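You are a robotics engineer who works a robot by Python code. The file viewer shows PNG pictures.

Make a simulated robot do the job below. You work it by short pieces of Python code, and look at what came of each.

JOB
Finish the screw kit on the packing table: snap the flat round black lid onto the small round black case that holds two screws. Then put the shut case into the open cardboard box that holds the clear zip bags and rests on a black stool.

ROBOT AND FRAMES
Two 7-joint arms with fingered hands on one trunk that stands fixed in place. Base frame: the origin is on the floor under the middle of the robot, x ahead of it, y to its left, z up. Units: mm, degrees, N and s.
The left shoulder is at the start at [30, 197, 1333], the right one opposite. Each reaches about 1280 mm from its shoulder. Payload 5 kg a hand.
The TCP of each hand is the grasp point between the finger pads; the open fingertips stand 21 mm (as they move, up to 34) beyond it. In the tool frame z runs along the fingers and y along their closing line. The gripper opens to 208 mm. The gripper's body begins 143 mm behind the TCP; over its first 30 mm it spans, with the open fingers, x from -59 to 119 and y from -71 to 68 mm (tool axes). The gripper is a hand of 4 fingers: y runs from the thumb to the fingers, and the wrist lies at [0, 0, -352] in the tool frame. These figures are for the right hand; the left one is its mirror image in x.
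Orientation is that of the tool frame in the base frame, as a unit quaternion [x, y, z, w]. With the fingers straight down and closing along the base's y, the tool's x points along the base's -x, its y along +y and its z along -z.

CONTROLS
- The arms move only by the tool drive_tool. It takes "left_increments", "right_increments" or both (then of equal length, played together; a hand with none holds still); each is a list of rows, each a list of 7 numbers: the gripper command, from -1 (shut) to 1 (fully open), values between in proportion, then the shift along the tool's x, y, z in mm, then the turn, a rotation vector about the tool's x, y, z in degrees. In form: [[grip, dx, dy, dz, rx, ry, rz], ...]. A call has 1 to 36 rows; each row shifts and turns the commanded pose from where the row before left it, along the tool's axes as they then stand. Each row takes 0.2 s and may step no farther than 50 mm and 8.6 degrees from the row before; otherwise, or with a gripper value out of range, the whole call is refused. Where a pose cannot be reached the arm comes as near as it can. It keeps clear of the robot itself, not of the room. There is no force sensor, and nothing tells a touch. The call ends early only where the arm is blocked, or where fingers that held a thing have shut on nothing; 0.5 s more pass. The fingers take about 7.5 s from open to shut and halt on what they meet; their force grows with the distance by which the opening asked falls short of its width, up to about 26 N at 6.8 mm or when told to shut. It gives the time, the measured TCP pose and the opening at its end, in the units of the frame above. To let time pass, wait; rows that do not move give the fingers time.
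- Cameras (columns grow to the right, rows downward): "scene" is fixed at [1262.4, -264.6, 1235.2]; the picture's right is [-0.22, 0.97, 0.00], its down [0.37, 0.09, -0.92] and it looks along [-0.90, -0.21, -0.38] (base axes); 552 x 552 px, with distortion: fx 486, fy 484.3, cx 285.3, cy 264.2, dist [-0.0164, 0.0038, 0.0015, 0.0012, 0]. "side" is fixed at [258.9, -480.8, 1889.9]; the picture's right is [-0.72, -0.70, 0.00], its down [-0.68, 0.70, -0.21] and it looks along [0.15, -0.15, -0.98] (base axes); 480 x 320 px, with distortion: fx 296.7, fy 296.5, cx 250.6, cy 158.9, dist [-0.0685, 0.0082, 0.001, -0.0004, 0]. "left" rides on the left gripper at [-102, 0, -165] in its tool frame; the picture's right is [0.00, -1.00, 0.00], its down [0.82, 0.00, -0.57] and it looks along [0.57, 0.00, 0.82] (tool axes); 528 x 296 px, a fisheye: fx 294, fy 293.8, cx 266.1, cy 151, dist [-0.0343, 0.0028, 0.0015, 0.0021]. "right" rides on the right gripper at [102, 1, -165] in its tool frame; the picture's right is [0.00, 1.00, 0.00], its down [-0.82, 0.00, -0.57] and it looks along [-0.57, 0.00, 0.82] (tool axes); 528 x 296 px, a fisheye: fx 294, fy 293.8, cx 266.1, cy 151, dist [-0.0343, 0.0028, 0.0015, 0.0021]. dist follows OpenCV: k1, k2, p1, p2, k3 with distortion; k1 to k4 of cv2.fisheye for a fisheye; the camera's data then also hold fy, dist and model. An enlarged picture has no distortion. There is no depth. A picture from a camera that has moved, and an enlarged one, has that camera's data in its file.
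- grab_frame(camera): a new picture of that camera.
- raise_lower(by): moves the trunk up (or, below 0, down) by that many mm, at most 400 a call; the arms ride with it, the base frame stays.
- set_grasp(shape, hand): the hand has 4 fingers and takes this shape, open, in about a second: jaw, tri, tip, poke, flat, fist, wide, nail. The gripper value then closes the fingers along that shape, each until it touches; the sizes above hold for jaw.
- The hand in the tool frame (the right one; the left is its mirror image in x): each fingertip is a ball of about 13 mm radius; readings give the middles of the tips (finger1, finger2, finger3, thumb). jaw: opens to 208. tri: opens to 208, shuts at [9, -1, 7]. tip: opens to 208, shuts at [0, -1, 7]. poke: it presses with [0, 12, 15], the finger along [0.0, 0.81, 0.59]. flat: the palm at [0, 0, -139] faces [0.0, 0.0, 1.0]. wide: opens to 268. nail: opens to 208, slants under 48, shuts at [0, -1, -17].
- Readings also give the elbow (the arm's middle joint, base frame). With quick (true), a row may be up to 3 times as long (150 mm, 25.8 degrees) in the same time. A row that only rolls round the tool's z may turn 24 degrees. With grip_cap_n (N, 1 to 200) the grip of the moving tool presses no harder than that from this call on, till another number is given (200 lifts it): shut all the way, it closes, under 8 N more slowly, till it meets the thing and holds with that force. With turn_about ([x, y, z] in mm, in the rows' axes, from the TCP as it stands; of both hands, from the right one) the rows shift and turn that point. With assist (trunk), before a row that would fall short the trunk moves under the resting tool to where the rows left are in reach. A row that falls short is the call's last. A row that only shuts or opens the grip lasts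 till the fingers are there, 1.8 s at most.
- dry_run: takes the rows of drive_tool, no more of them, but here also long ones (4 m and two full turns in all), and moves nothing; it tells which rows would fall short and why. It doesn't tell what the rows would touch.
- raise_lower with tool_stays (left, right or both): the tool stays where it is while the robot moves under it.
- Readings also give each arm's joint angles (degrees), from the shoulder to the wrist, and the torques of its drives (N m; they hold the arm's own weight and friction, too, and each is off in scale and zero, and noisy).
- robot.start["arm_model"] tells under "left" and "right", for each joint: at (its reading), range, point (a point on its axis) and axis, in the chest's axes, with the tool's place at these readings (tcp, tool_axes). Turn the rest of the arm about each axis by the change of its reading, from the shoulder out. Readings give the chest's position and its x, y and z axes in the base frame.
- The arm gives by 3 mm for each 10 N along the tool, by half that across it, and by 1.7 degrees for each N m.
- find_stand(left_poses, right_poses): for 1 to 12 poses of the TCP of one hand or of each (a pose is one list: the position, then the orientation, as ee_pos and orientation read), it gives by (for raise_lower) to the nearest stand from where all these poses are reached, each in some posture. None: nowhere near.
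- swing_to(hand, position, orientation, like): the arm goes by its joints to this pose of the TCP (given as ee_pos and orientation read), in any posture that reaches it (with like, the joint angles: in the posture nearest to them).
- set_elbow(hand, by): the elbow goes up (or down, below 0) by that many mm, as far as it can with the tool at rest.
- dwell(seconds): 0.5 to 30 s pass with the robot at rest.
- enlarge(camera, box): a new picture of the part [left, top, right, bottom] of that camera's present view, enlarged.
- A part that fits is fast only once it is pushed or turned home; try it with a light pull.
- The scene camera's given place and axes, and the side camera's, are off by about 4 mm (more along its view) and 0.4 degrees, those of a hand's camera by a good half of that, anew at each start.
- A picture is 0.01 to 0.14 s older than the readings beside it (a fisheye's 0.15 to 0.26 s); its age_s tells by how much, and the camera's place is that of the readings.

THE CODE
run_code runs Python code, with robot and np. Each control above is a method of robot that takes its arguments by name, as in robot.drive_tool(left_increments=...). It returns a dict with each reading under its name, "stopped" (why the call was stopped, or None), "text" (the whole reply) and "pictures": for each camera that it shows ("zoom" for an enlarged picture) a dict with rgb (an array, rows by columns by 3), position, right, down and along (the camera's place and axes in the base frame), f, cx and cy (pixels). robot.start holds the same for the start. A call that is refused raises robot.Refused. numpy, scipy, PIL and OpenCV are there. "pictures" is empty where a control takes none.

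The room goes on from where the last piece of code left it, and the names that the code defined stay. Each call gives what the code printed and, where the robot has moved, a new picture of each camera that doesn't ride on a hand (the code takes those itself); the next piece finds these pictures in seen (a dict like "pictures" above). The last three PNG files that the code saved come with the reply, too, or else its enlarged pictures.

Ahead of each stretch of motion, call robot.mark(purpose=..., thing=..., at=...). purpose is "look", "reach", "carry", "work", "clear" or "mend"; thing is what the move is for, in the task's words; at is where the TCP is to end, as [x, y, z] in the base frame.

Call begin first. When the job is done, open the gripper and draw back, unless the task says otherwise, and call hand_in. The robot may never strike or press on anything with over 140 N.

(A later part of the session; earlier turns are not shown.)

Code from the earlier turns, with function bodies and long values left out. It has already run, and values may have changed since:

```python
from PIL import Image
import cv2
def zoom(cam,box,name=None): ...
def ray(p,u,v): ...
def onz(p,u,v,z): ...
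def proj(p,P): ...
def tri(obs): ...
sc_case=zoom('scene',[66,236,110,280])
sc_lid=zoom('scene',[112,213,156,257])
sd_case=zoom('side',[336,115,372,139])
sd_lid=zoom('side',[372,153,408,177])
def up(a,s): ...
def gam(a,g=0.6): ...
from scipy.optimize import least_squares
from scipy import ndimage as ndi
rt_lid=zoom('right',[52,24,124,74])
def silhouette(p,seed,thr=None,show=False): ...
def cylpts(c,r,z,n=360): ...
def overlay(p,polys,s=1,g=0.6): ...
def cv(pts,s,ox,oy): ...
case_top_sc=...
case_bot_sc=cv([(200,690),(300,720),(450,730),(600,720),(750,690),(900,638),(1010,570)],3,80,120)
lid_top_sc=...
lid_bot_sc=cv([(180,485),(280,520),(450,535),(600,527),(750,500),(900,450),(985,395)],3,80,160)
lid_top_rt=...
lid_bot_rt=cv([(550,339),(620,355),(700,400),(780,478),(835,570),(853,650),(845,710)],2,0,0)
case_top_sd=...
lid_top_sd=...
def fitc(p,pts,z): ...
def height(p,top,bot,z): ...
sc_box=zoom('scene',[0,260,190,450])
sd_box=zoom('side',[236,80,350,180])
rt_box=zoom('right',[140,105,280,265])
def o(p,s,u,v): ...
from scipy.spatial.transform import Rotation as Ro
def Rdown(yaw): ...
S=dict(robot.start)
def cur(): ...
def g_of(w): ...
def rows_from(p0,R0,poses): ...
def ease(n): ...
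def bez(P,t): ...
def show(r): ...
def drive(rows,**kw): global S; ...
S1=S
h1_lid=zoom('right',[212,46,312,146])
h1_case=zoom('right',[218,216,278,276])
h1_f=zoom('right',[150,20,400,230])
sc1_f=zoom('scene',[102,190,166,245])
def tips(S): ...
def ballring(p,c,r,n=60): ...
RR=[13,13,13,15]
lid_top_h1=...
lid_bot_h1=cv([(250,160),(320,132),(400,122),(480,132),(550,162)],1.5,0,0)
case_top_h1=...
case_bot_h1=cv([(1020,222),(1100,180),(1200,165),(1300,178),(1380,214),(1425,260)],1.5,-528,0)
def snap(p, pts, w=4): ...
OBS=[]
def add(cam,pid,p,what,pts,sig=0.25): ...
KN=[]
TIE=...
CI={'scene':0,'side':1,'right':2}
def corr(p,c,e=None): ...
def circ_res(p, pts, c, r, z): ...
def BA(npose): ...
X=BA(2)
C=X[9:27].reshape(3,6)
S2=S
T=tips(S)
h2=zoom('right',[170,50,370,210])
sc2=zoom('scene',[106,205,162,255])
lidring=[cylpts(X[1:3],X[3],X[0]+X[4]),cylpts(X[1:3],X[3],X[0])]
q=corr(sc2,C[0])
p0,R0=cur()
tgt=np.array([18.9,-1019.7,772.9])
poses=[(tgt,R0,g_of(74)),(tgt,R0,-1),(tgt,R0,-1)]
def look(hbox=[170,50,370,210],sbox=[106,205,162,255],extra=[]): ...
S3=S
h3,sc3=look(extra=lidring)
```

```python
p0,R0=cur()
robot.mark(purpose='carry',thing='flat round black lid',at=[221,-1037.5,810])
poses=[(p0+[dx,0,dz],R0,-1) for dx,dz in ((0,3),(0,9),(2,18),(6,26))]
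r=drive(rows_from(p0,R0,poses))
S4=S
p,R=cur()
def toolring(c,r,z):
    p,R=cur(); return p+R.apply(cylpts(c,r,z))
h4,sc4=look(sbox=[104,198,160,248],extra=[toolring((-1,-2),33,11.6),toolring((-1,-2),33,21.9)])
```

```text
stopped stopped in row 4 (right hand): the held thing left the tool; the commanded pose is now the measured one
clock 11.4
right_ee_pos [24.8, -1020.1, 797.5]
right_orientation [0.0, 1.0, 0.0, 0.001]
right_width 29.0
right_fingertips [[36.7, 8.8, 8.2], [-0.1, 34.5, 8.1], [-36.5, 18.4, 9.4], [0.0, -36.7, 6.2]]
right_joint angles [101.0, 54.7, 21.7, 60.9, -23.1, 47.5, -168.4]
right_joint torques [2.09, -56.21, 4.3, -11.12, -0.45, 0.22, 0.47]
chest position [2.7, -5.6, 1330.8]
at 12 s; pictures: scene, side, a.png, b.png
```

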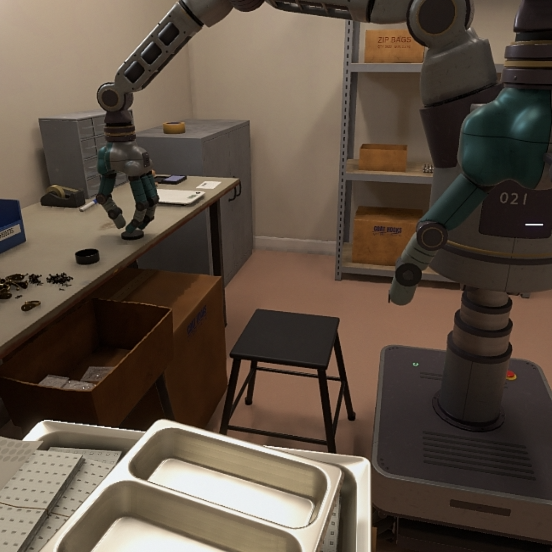

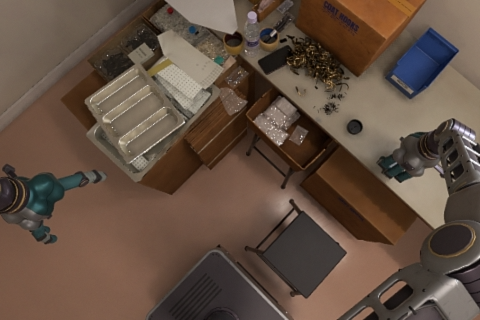

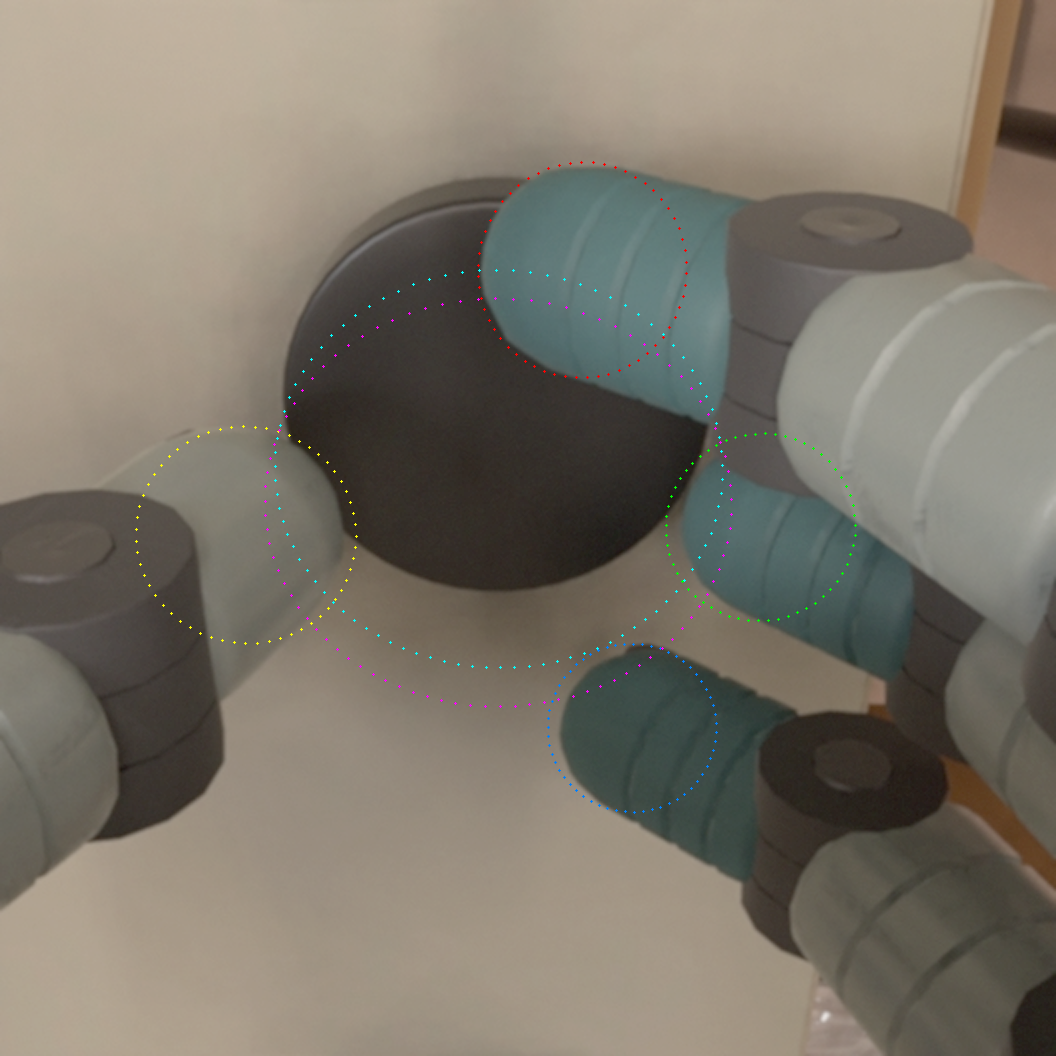

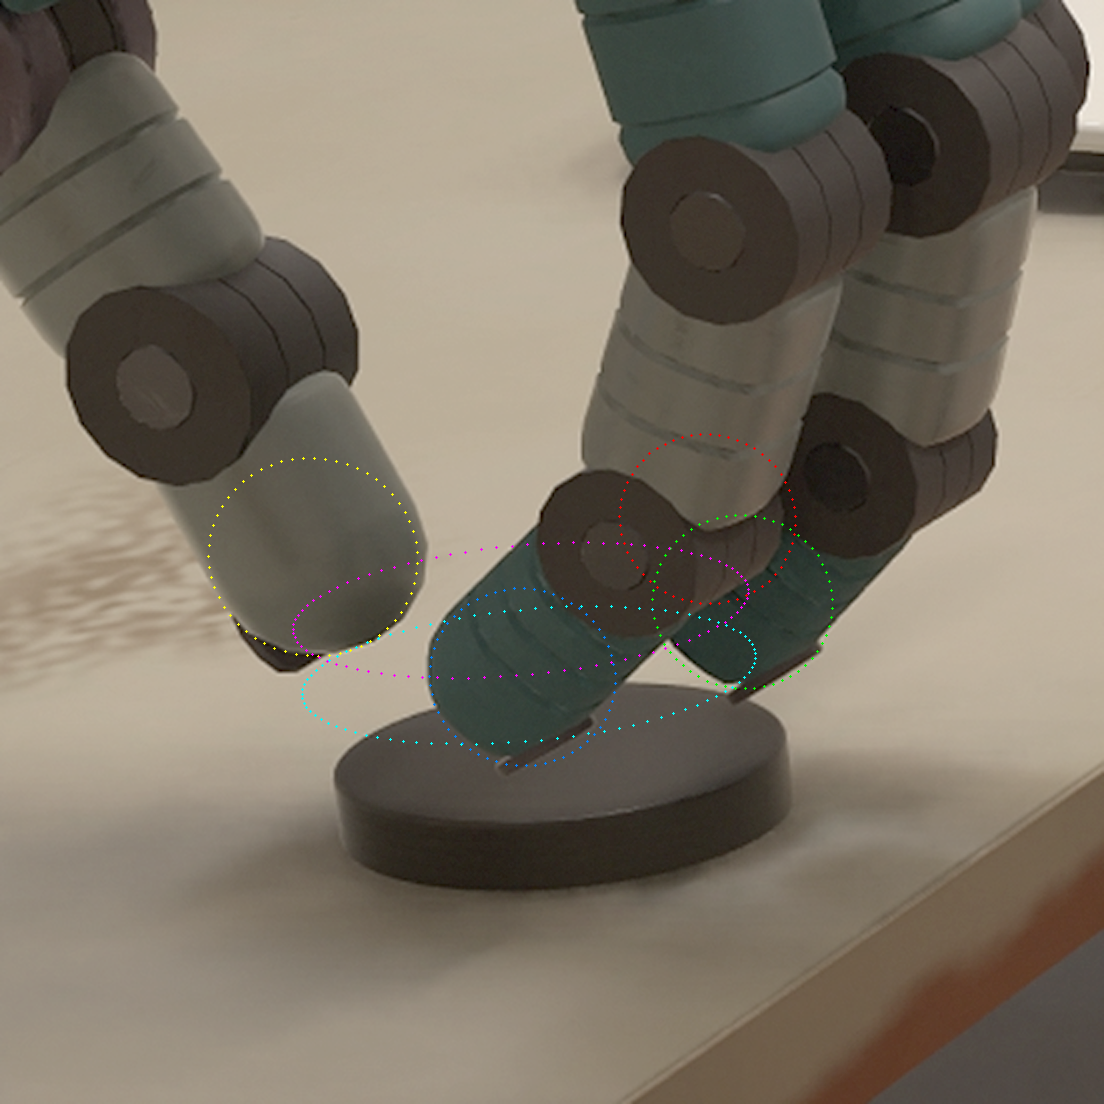

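```python
g=robot.grab_frame(camera='right'); print(g['text'])
h5=zoom('right',[200,55,330,165]); sc5=zoom('scene',[110,208,154,246])
def edgefit(p,c0,r,z,angs,w=10,free_r=False,sign=1):
    g=cv2.GaussianBlur(p['rgb'].astype(np.float32).mean(2),(0,0),1.0); c=np.array(c0,float)
    for it in range(2):
        a=np.radians(np.array(angs,float)); u=np.stack([np.cos(a),np.sin(a),0*a],1)
        P=np.r_[c,z]+r*u; q=proj(p,P); q2=proj(p,P+np.cross([0,0,1],u)*0.1); t=q2-q; t/=np.linalg.norm(t,axis=1)[:,None]
        n=np.stack([t[:,1],-t[:,0]],1); n*=np.sign(((q-proj(p,np.r_[c,z]))*n).sum(1))[:,None]
        pts=[]
        for qq,nn in zip(q,n):
            s=np.arange(-w,w+.01,.25); xy=qq+s[:,None]*nn
            v=ndi.map_coordinates(g,[xy[:,1],xy[:,0]],order=1); d=ndi.gaussian_filter1d(np.gradient(v),2)*sign; pts.append(xy[np.argmax(d)])
        pts=np.array(pts)
        f=least_squares(lambda x:circ_res(p,pts,x[:2],x[2] if free_r else r,z),[*c,r],loss='cauchy',f_scale=0.2); c=f.x[:2]; w=4
    return f.x,np.median(np.abs(f.fun)),pts
q=corr(h5,C[2]); f=edgefit(q,(19.8,-1022),33.04,761.5,list(range(-50,60,5))+list(range(-120,-90,5))); print(f[:2])
ring=[cylpts(f[0][:2],33.04,761.5),cylpts(f[0][:2],33.04,751.2)]
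Image.fromarray(overlay(q,ring,2)).save('a.png'); Image.fromarray(overlay(corr(sc5,C[0]),ring,2)).save('b.png')
Image.fromarray(gam(np.vstack([up(sc2['rgb'][250:410,30:540],2.5),up(sc3['rgb'][250:410,30:540],2.5)]),0.45)).save('c.png')
```

```text
taken
(array([   20.94, -1022.26,    33.04]), np.float64(0.054423846552763035))
at 13 s; pictures: a.png, b.png, c.png
```

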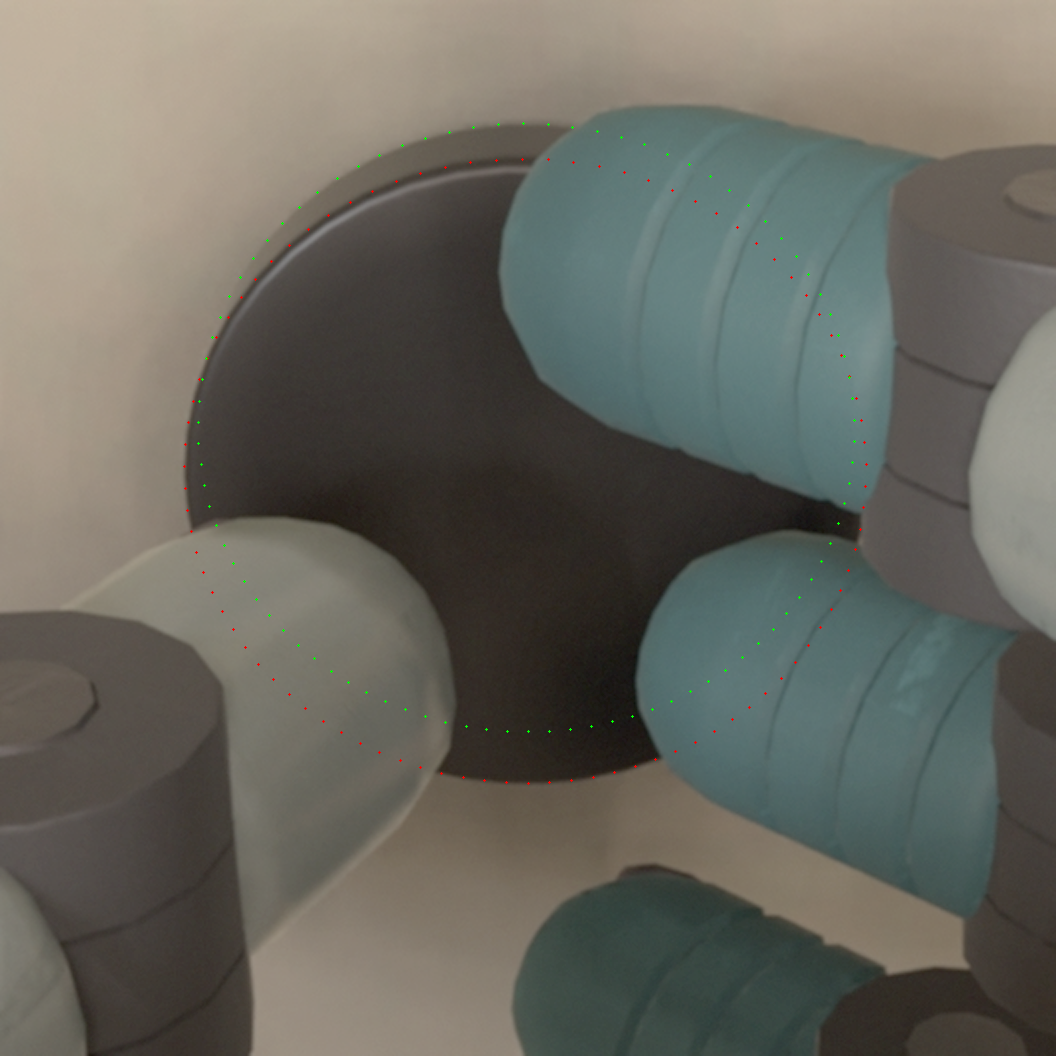

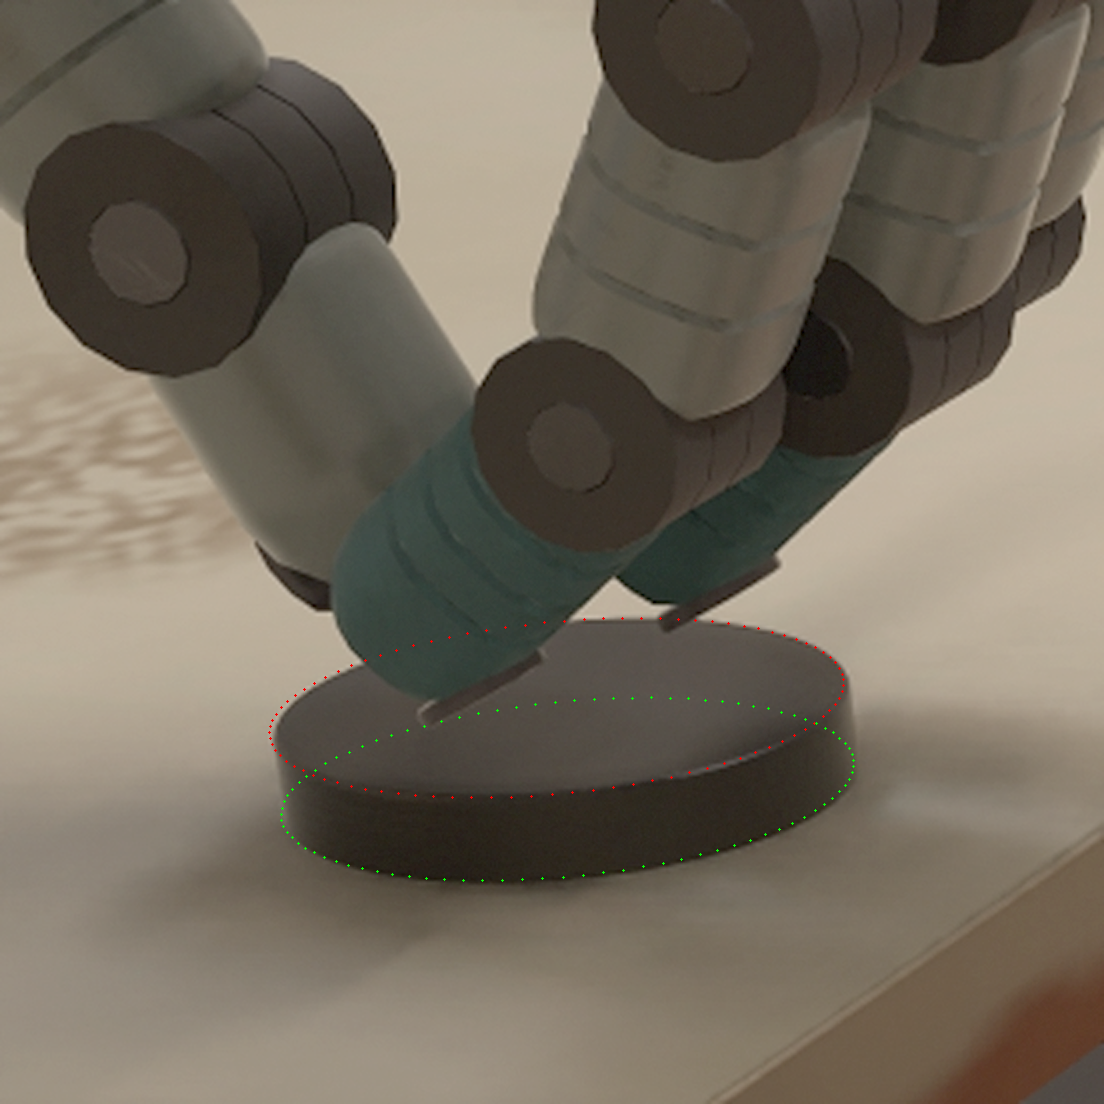

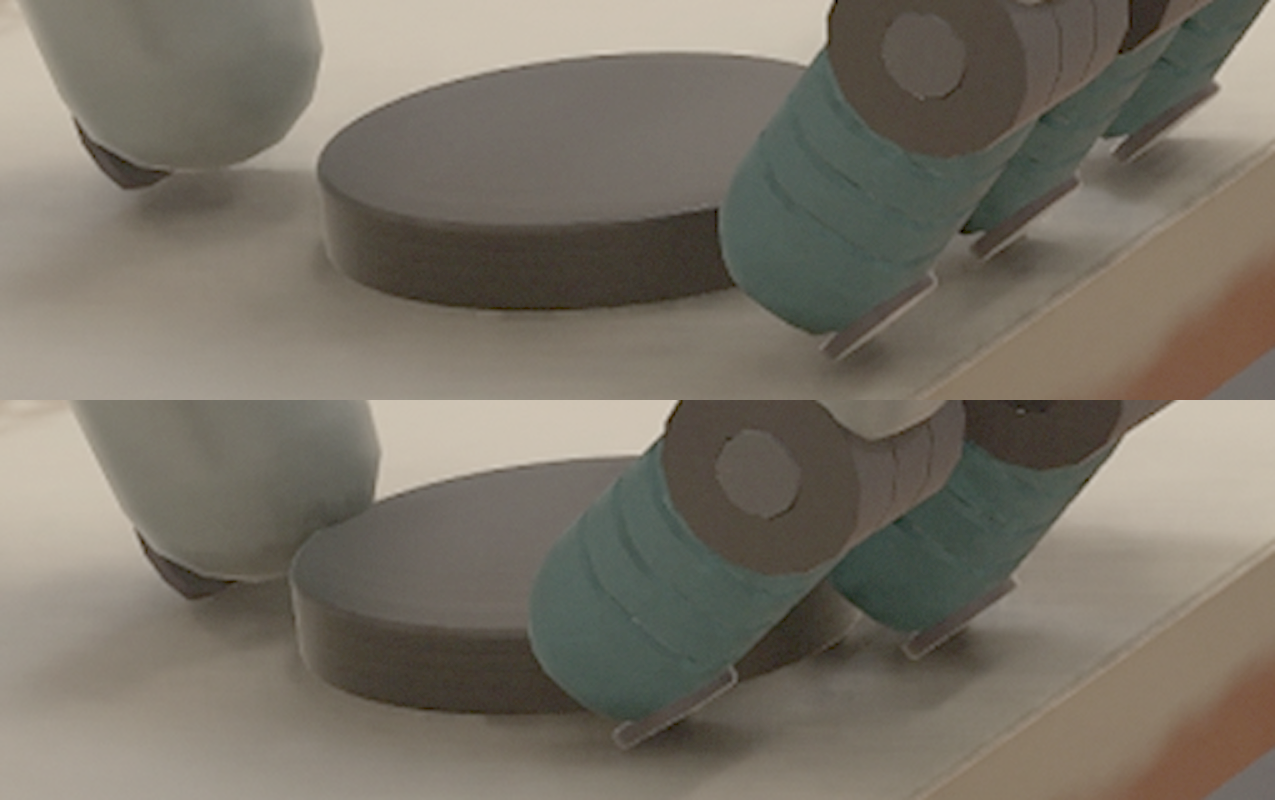

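```python
p0,R0=cur()
robot.mark(purpose='mend',thing='flat round black lid',at=[20.8,-1022,772])
mid=np.array([20.8,-1021.9,791.]); tgt=np.array([20.8,-1021.9,772.0])
poses=[(p0+(mid-p0)*t,Rdown(0),g_of(74)) for t in np.arange(1,13)/12]+[(mid+(tgt-mid)*t,Rdown(0),g_of(74)) for t in (.15,.4,.7,.9,1)]
r=drive(rows_from(p0,R0,poses))
S6=S
h6,sc6=look(extra=ring)
Image.fromarray(gam(np.vstack([up(x['rgb'][250:410,30:540],2.5) for x in (sc2,sc6)]),0.45)).save('c.png')
```

```text
stopped None
clock 16.2
right_ee_pos [22.9, -1021.3, 774.0]
right_orientation [0.0, 1.0, 0.001, 0.001]
right_width 72.9
right_fingertips [[36.9, 48.9, 8.2], [-0.7, 49.3, 8.0], [-36.8, 48.8, 8.4], [0.6, -52.6, 6.1]]
right_joint angles [100.8, 57.3, 21.4, 58.7, -23.4, 47.2, -168.9]
right_joint torques [1.72, -53.68, 2.98, -10.15, -0.45, 0.31, 0.38]
chest position [2.6, -5.3, 1330.9]
at 16 s; pictures: scene, side, a.png, b.png, c.png
```

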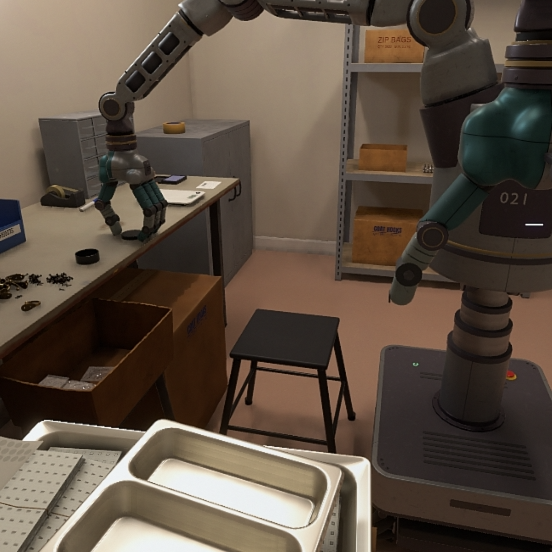

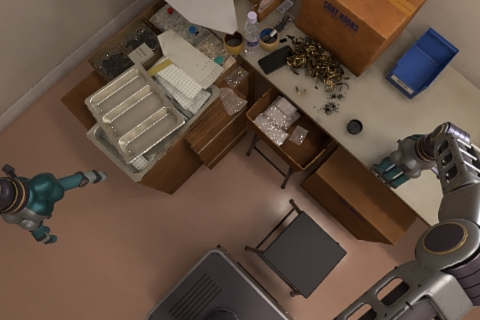

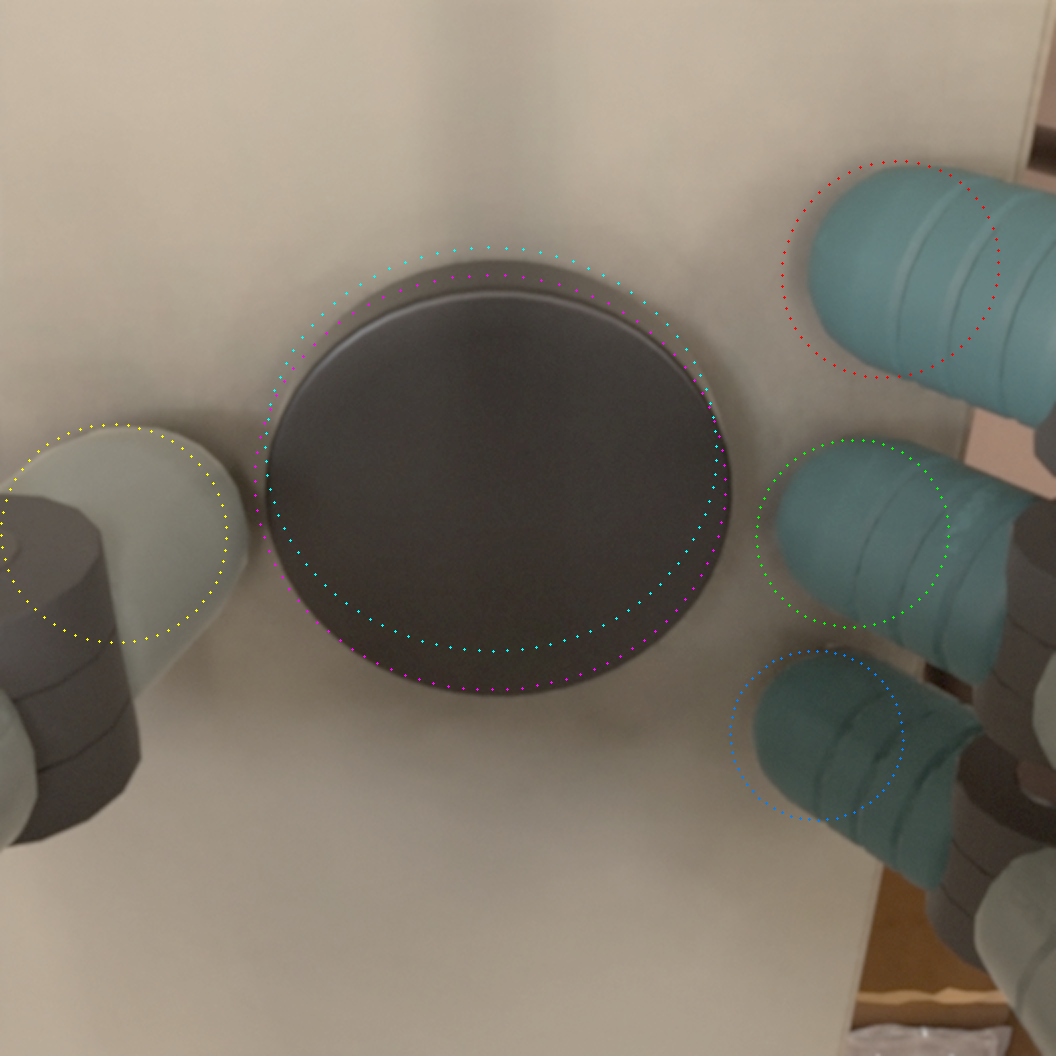

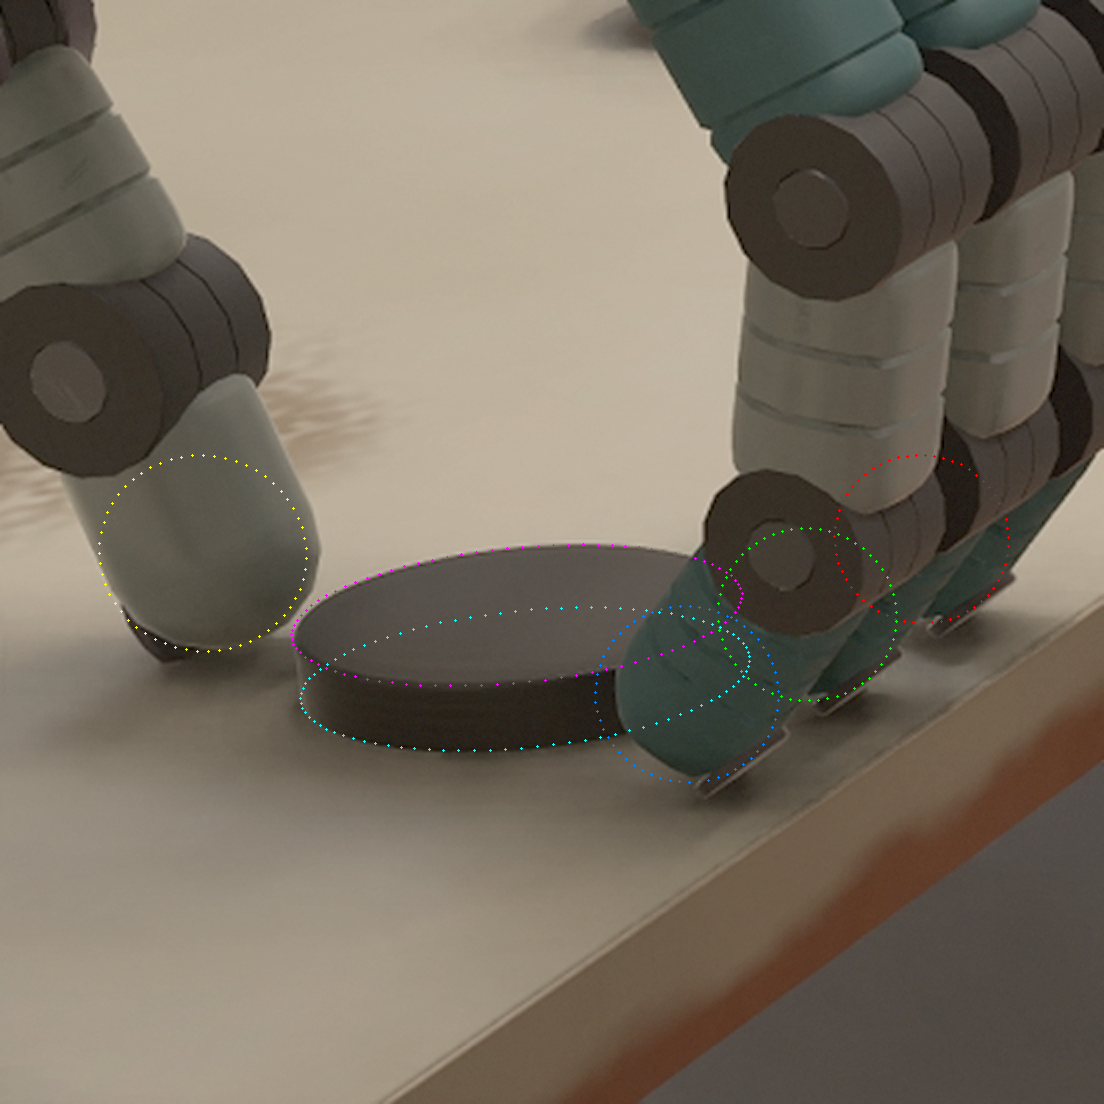

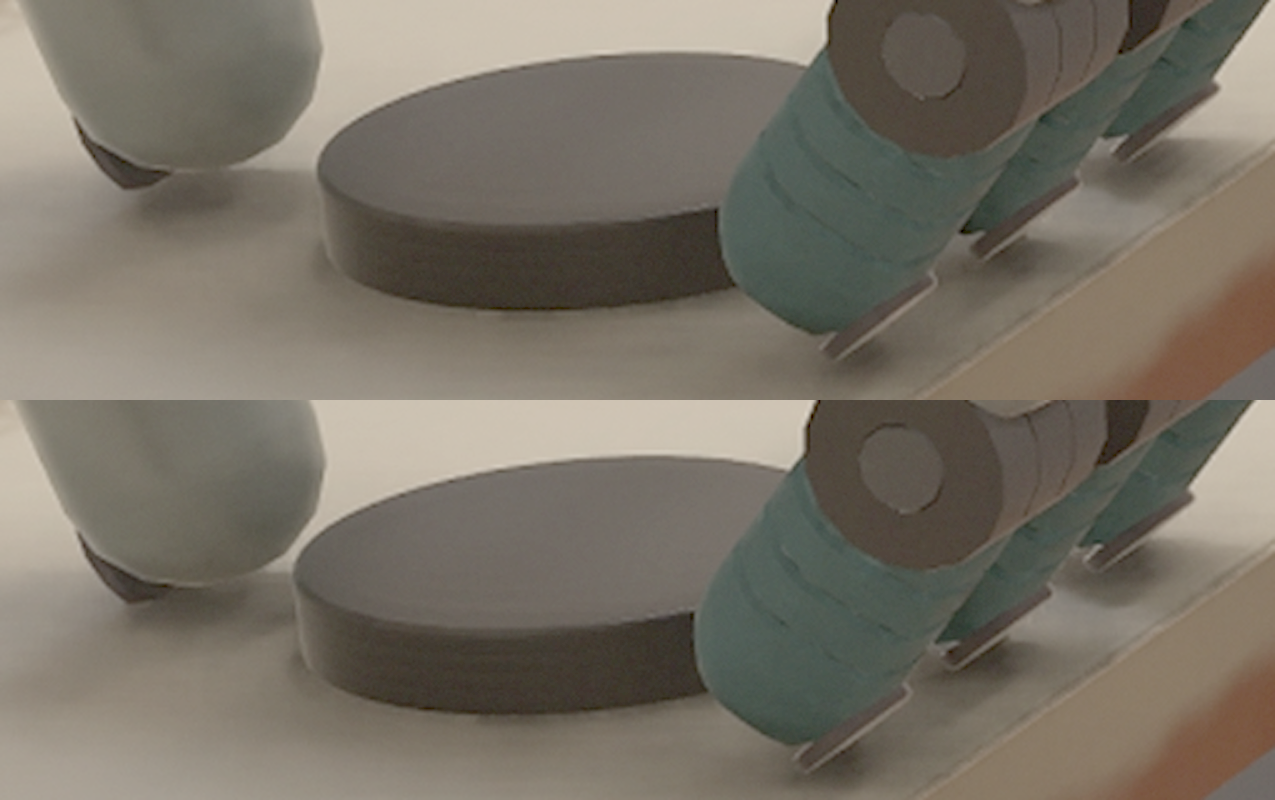

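```python
def toolcam(p,Sx):
    # hand picture with its pose given in the tool frame (nominal mount + correction)
    R=Ro.from_quat(Sx['right_orientation']); q=dict(p)
    q['position']=MOUNT[0]; q['right'],q['down'],q['along']=MOUNT[1:]
    return corr(q,C[2])
acc=[]
for p,Sx in ((rt_lid,robot.start),(h1_lid,S1),(h2,S2),(h3,S3),(h6,S6)):
    R=Ro.from_quat(Sx['right_orientation']).inv()
    acc.append([R.apply(p['position']-np.array(Sx['right_ee_pos'])),R.apply(p['right']),R.apply(p['down']),R.apply(p['along'])])
acc=np.array(acc); print(acc[:,0]); print(np.round(acc[:,3],4).tolist())
a_=np.arctan2(-acc[:,3,0].mean(),acc[:,3,2].mean())
MOUNT=[np.median(acc[:,0],0),np.array([0,1.,0]),np.array([-np.cos(a_),0,-np.sin(a_)]),np.array([-np.sin(a_),0,np.cos(a_)])]
print(MOUNT)
def findedges(p,P,Pc,Pt,w,sign=1):
    g=cv2.GaussianBlur(p['rgb'].astype(np.float32).mean(2),(0,0),1.0)
    q=np.atleast_2d(proj(p,P)); t=np.atleast_2d(proj(p,Pt))-q; t/=np.linalg.norm(t,axis=1)[:,None]
    n=np.stack([t[:,1],-t[:,0]],1); n*=np.sign(((q-proj(p,Pc))*n).sum(1))[:,None]; pts=[]
    for qq,nn in zip(q,n):
        s=np.arange(-w,w+.01,.1); xy=qq+s[:,None]*nn
        v=ndi.map_coordinates(g,[xy[:,1],xy[:,0]],order=1); d=ndi.gaussian_filter1d(np.gradient(v),5)*sign; pts.append(xy[np.argmax(d)])
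    return np.array(pts)
def arc(c,r,z,angs,da=0):
    a=np.radians(np.array(angs,float)+da); return np.stack([c[0]+r*np.cos(a),c[1]+r*np.sin(a),z+0*a],1)
def lid_in_tool(p,Sx,x0,top,bot,w=10):
    q=toolcam(p,Sx); x=np.array(x0,float)
    for ww in (w,4,3):
        pt=findedges(q,arc(x,33.04,x[2],top),x,arc(x,33.04,x[2],top,.2),ww)
        pb=findedges(q,arc(x,33.04,x[2]+10.3,bot),x+[0,0,10.3],arc(x,33.04,x[2]+10.3,bot,.2),min(ww,6))
        f=least_squares(lambda x:np.r_[circ_res(q,pt,x[:2],33.04,x[2]),circ_res(q,pb,x[:2],33.04,x[2]+10.3)],x,loss='cauchy',f_scale=0.1); x=f.x
    return x,np.median(np.abs(f.fun))
print(lid_in_tool(h1_lid,S1,[-5.3,-4.6,63.2],range(85,276,5),range(-30,31,5)))
print(lid_in_tool(h2,S2,[1,0.4,14.3],range(85,276,5),range(-30,31,5)))
print(lid_in_tool(h3,S3,[-1,-2,12.5],list(range(160,245,5))+list(range(70,120,5))+[275,280],range(-35,5,5)))
print(lid_in_tool(h6,S6,[0.5,-0.5,12.5],range(85,276,5),range(-30,31,5)))
for Sx,p in ((S2,h2),(S3,h3),(S6,h6)): print(Sx['right_ee_pos'],p['position'],np.round(p['right'],4).tolist())
```

```text
[[ 102.93    0.83 -162.79]
 [ 102.1     0.07 -162.7 ]
 [ 102.1     0.7  -162.5 ]
 [ 102.63    0.96 -163.2 ]
 [ 102.07    2.63 -163.4 ]]
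[[-0.5716, -0.0032, 0.8205], [-0.5731, -0.0009, 0.8196], [-0.573, -0.0008, 0.8195], [-0.5713, 0.0019, 0.8207], [-0.5717, -0.0025, 0.8205]]
[array([ 102.1 ,    0.83, -162.79]), array([0., 1., 0.]), array([-0.82,  0.  , -0.57]), array([-0.57,  0.  ,  0.82])]
(array([-5.02, -3.41, 62.61]), np.float64(0.019744160186536196))
(array([ 1.  ,  0.24, 14.95]), np.float64(0.029893590040209986))
(array([-2.39, -2.25, 13.76]), np.float64(0.028528106973241058))
(array([ 0.07, -1.23, 13.73]), np.float64(0.03165174395078407))
[19.8, -1020.0, 775.8] [  -82.3 -1019.3   938.3] [0.0028, 1.0, 0.001]
[18.8, -1020.2, 773.1] [  -83.5 -1018.5   936.5] [0.0047, 1.0, 0.0007]
[22.9, -1021.3, 774.0] [  -79.5 -1019.    937.2] [0.0041, 1.0, 0.0017]
at 16 s; pictures: none, as the robot has not moved
```

```python
GP=g_of(52)
r=drive([[GP,0,0,0,0,0,0],[GP,0,0,0,0,0,0]],grip_cap_n=4)
print([l for l in r['text'].split('\n') if not l.startswith('left')])
S7=S
h7,sc7=look(extra=ring)
TOP=list(range(120,245,5))+list(range(70,85,5))+[280,285,290]; BOT=list(range(-35,26,5))
print(lid_in_tool(h7,S7,[0,-1,13.7],TOP,BOT))
```

```text
stopped None
clock 17.3
right_ee_pos [23.0, -1021.2, 773.9]
right_orientation [0.0, 1.0, 0.001, 0.001]
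right_width 60.5
right_fingertips [[36.6, 42.5, 7.4], [-0.1, 44.0, 7.6], [-36.3, 42.2, 8.3], [0.0, -45.1, 5.1]]
right_joint angles [100.7, 57.3, 21.5, 58.6, -23.4, 47.4, -168.9]
right_joint torques [1.29, -54.61, 3.65, -9.98, -0.45, 0.03, 0.47]
chest position [2.7, -5.3, 1330.9]
['clock: 17.3', 'right_ee_pos: [23.0, -1021.2, 773.9]', 'right_orientation: [0.0, 1.0, 0.001, 0.001]', 'right_width: 60.5', 'right_shape: jaw', 'right_fingertips: [[36.6, 42.5, 7.4], [-0.1, 44.0, 7.6], [-36.3, 42.2, 8.3], [0.0, -45.1, 5.1]]', 'right_joint angles: [100.7, 57.3, 21.5, 58.6, -23.4, 47.4, -168.9]', 'right_joint torques: [1.29, -54.61, 3.65, -9.98, -0.45, 0.03, 0.47]', 'right_elbow: [-32.6, -669.8, 1399.3]', "right joints allow a turn about the tool's z of: [360.0, -10.0]", 'trunk travel left (down, up): [-186.0, 304.0]', 'chest position: [2.7, -5.3, 1330.9]', 'chest axes: [[1.0, 0.0, -0.0023], [0.0, 1.0, 0.0038], [0.0023, -0.0038, 1.0]]']
(array([ 0.94,  1.28, 13.48]), np.float64(0.027490850969180025))
at 17 s; pictures: scene, side, a.png, b.png
```

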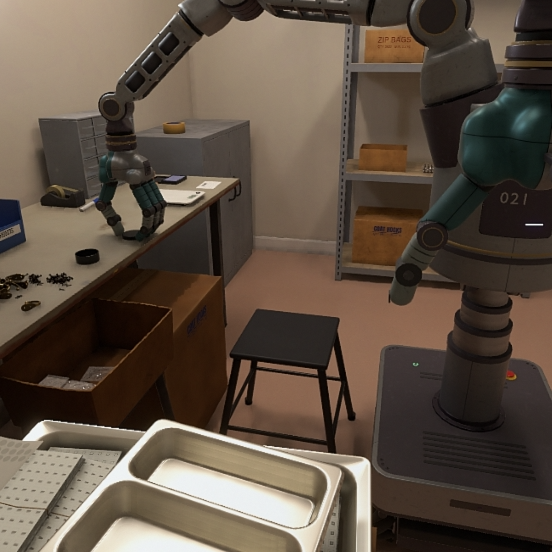

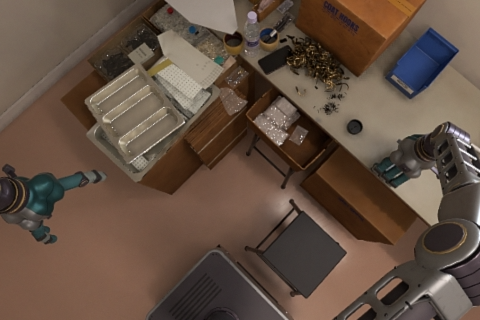

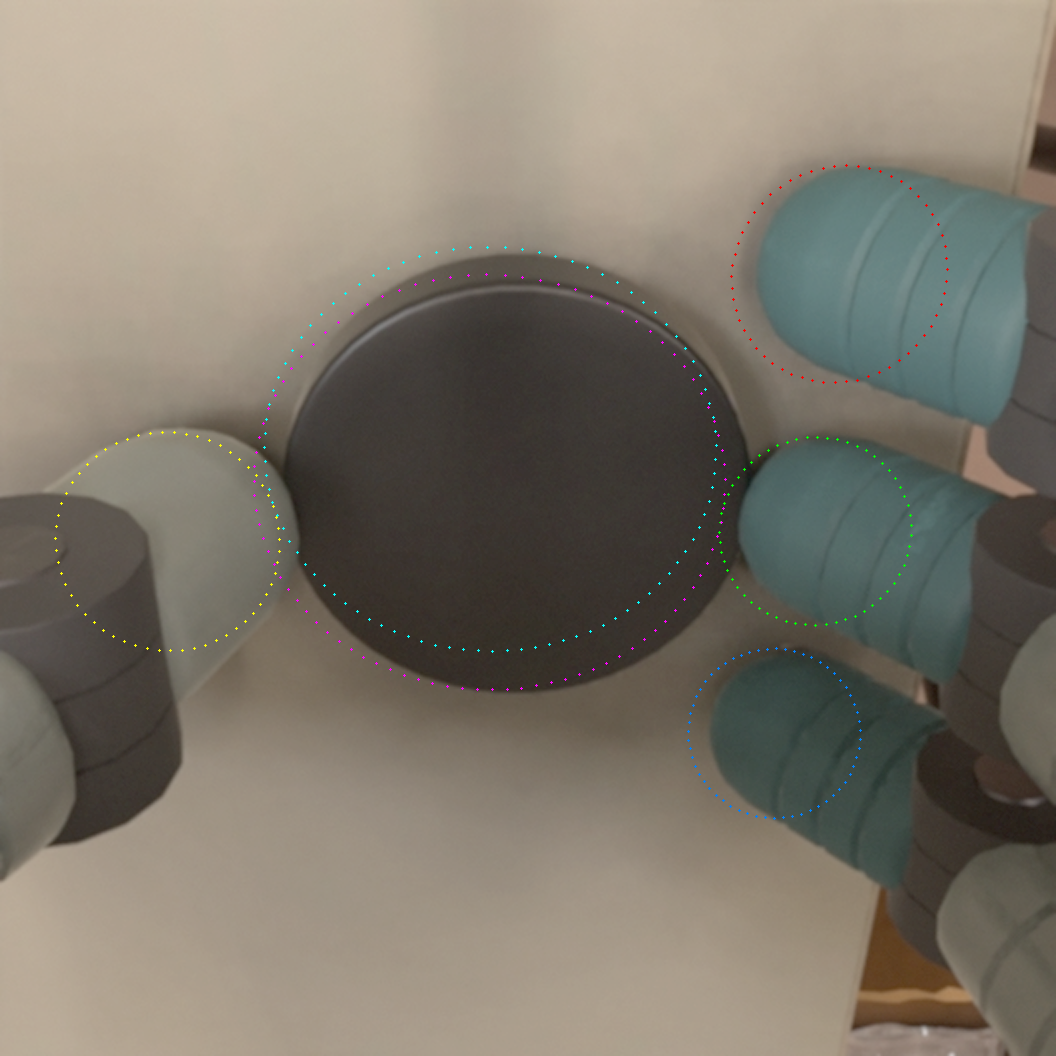

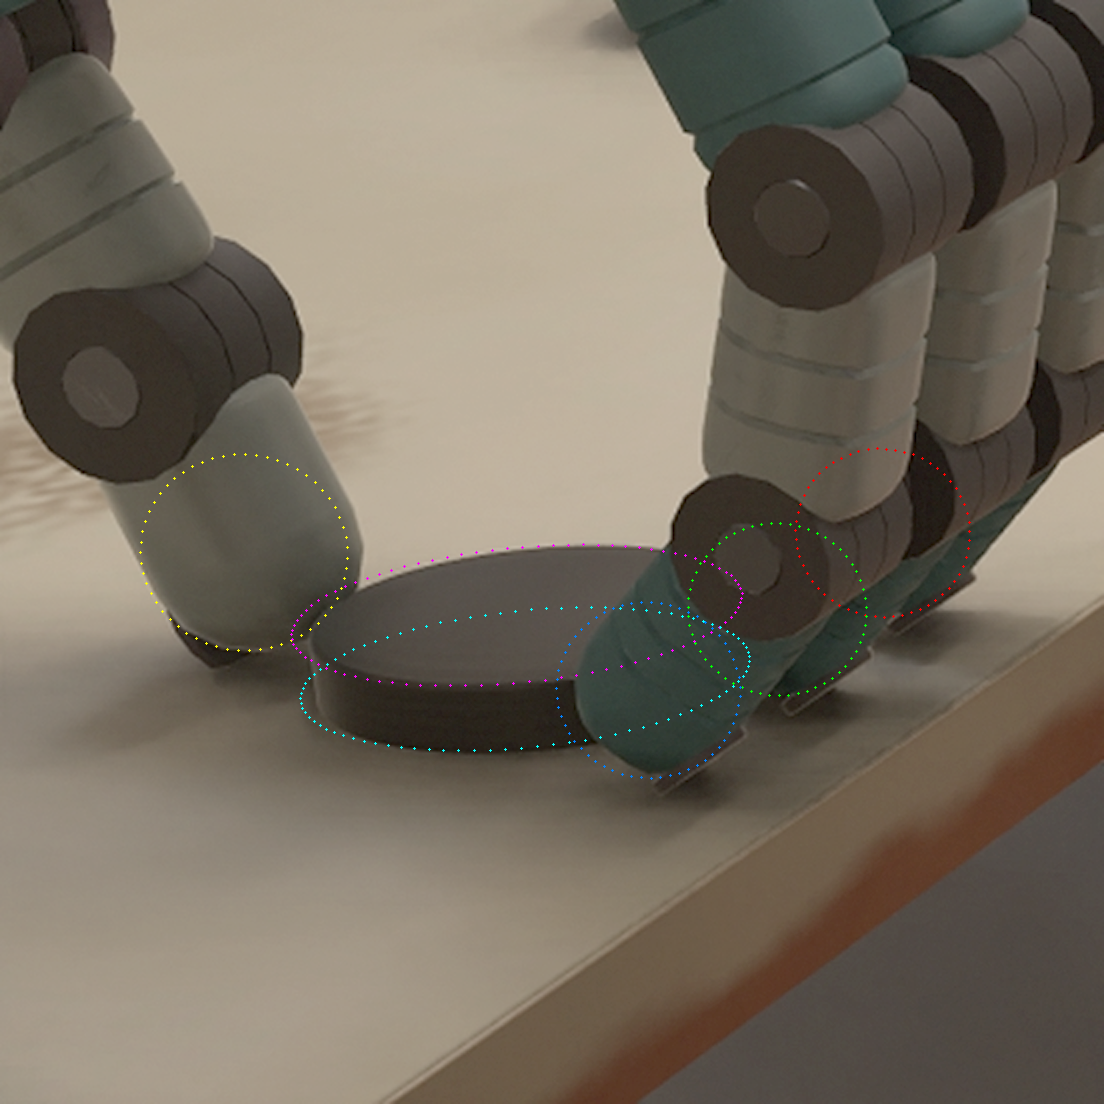

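```python
robot.mark(purpose='carry',thing='flat round black lid',at=[222,-1039,810])
r=drive([[GP,0,0,-d,0,0,0] for d in (3,5,7)],grip_cap_n=4)
S8=S
h8,sc8=look(sbox=[104,200,160,250])
print(lid_in_tool(h8,S8,[1,1,13.7],TOP,BOT))
```

```text
stopped None
clock 18.4
right_ee_pos [22.0, -1018.8, 787.3]
right_orientation [0.0, 1.0, -0.002, 0.001]
right_width 54.6
right_fingertips [[37.4, 41.4, 8.5], [-0.1, 40.6, 7.8], [-37.3, 39.9, 7.9], [-0.4, -42.0, 6.6]]
right_joint angles [101.1, 55.7, 21.6, 60.1, -23.2, 47.3, -168.8]
right_joint torques [1.55, -56.34, 3.63, -11.74, -0.5, 0.29, 0.44]
chest position [2.6, -5.5, 1330.9]
(array([-1.62, -1.04, 17.24]), np.float64(0.48017040378768994))
at 18 s; pictures: scene, side, a.png, b.png
```

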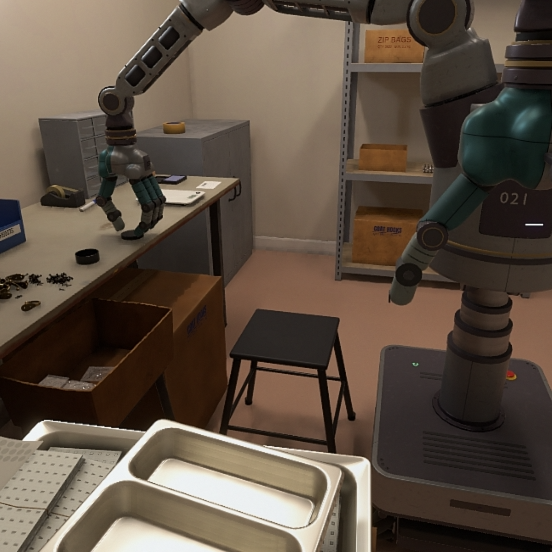

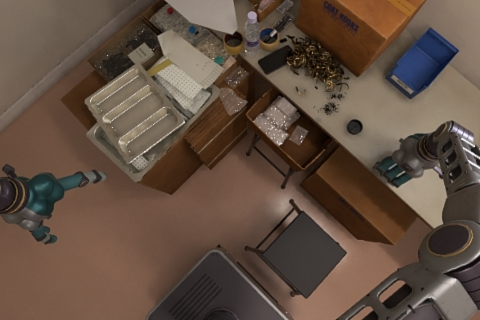

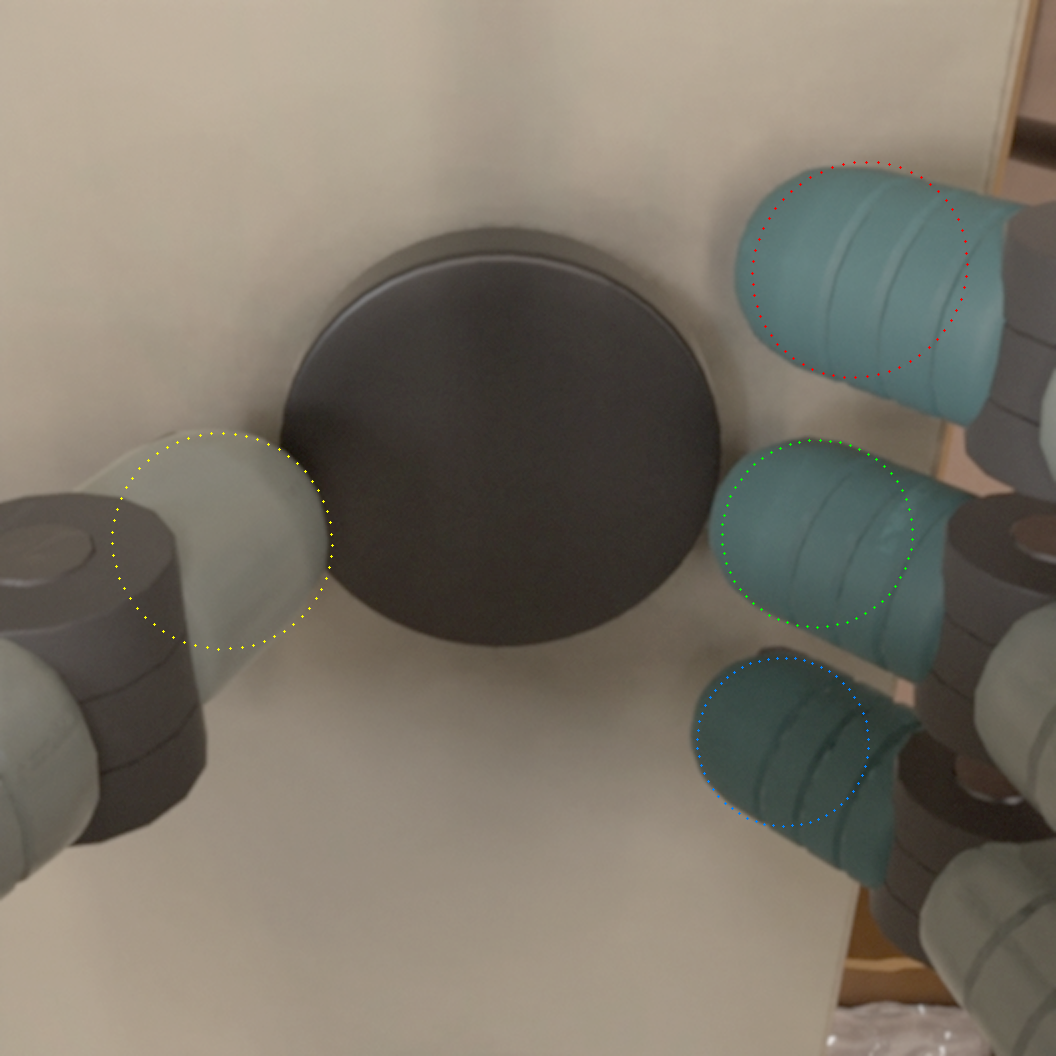

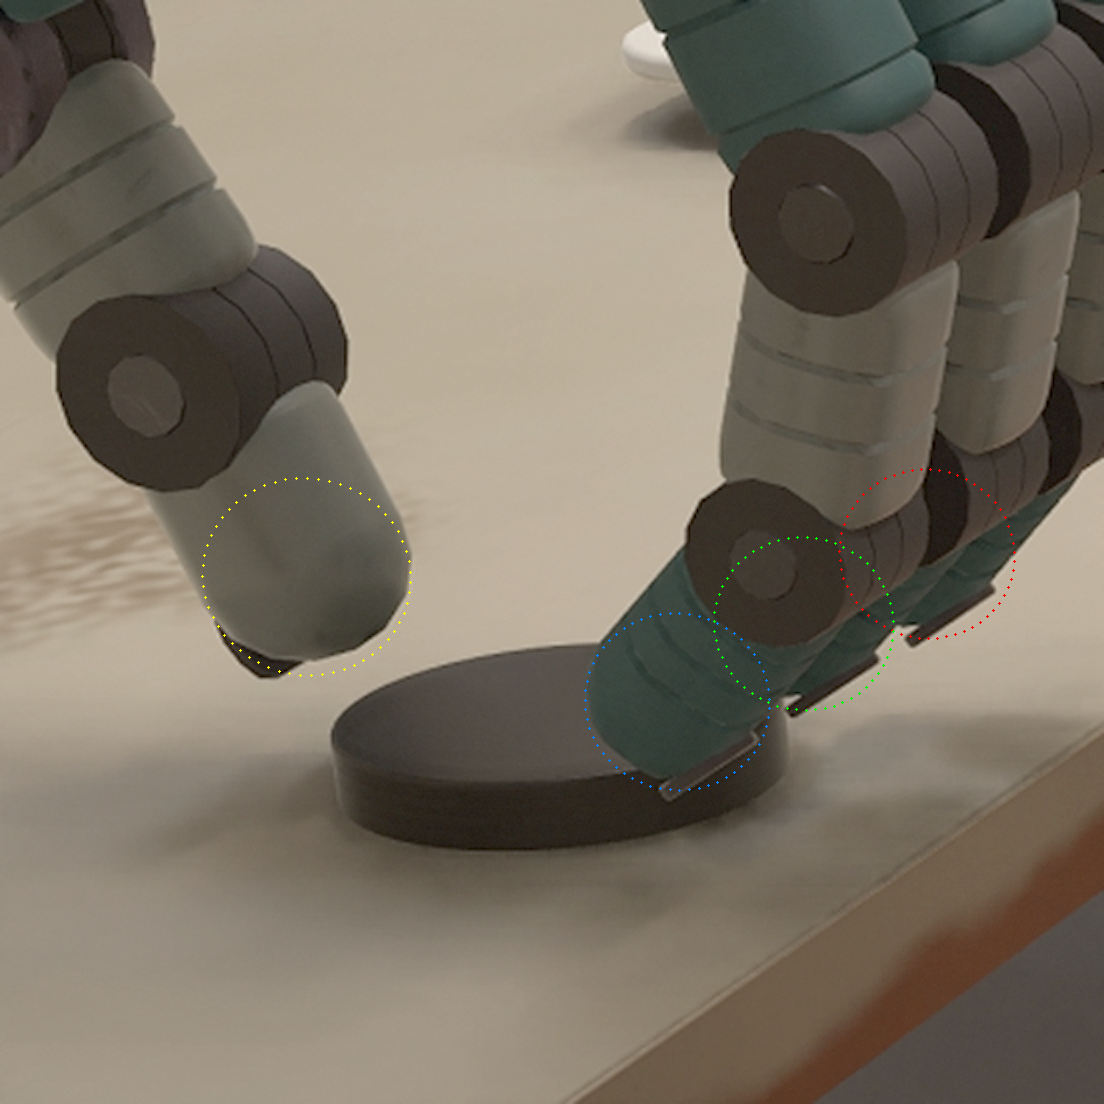

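```python
h9=zoom('right',[170,50,370,210])
x9=lid_in_tool(h9,S8,[0,-1,26.5],list(range(120,235,5))+list(range(60,95,5))+[285,290,295],BOT); print(x9)
q=corr(h9,C[2]); f=edgefit(q,(20.8,-1020),33.04,761.5,list(range(-50,60,5))); print(f[:2],h9['position'])
lt=zoom('scene',[382,262,428,310]); 
sc9=zoom('scene',[108,196,168,246])
q=corr(sc9,C[0]); 
a=gam(up(lt['rgb'],1.5),0.6); b=gam(up(sc9['rgb'],1.5),0.5)
Image.fromarray(np.hstack([a,b])).save('a.png')
g=robot.grab_frame(camera='left')['pictures']['left']; print(proj(g,[[20,-1000,780],[222,-1039,770]]))
u,v=proj(g,[20,-1000,785])
lz=zoom('left',[int(u-22),int(v-22),min(528,int(u+22)),min(296,int(v+22))])
e=zoom('scene',[132,232,168,268])
Image.fromarray(np.hstack([gam(cv2.resize(lz['rgb'],(800,800))),gam(cv2.resize(e['rgb'],(800,800)))])).save('b.png')
h9w=robot.grab_frame(camera='right')['pictures']['right']
Image.fromarray(gam(up(h9w['rgb'],2))).save('c.png')
```

```text
(array([ 0.02, -1.02, 27.24]), np.float64(0.02696021083369706))
(array([   20.9 , -1022.58,    33.04]), np.float64(0.003835439039200516)) [  -81.3 -1019.8   950.9]
[[500.99 269.92]
 [534.69 230.36]]
at 18 s; pictures: a.png, b.png, c.png
```

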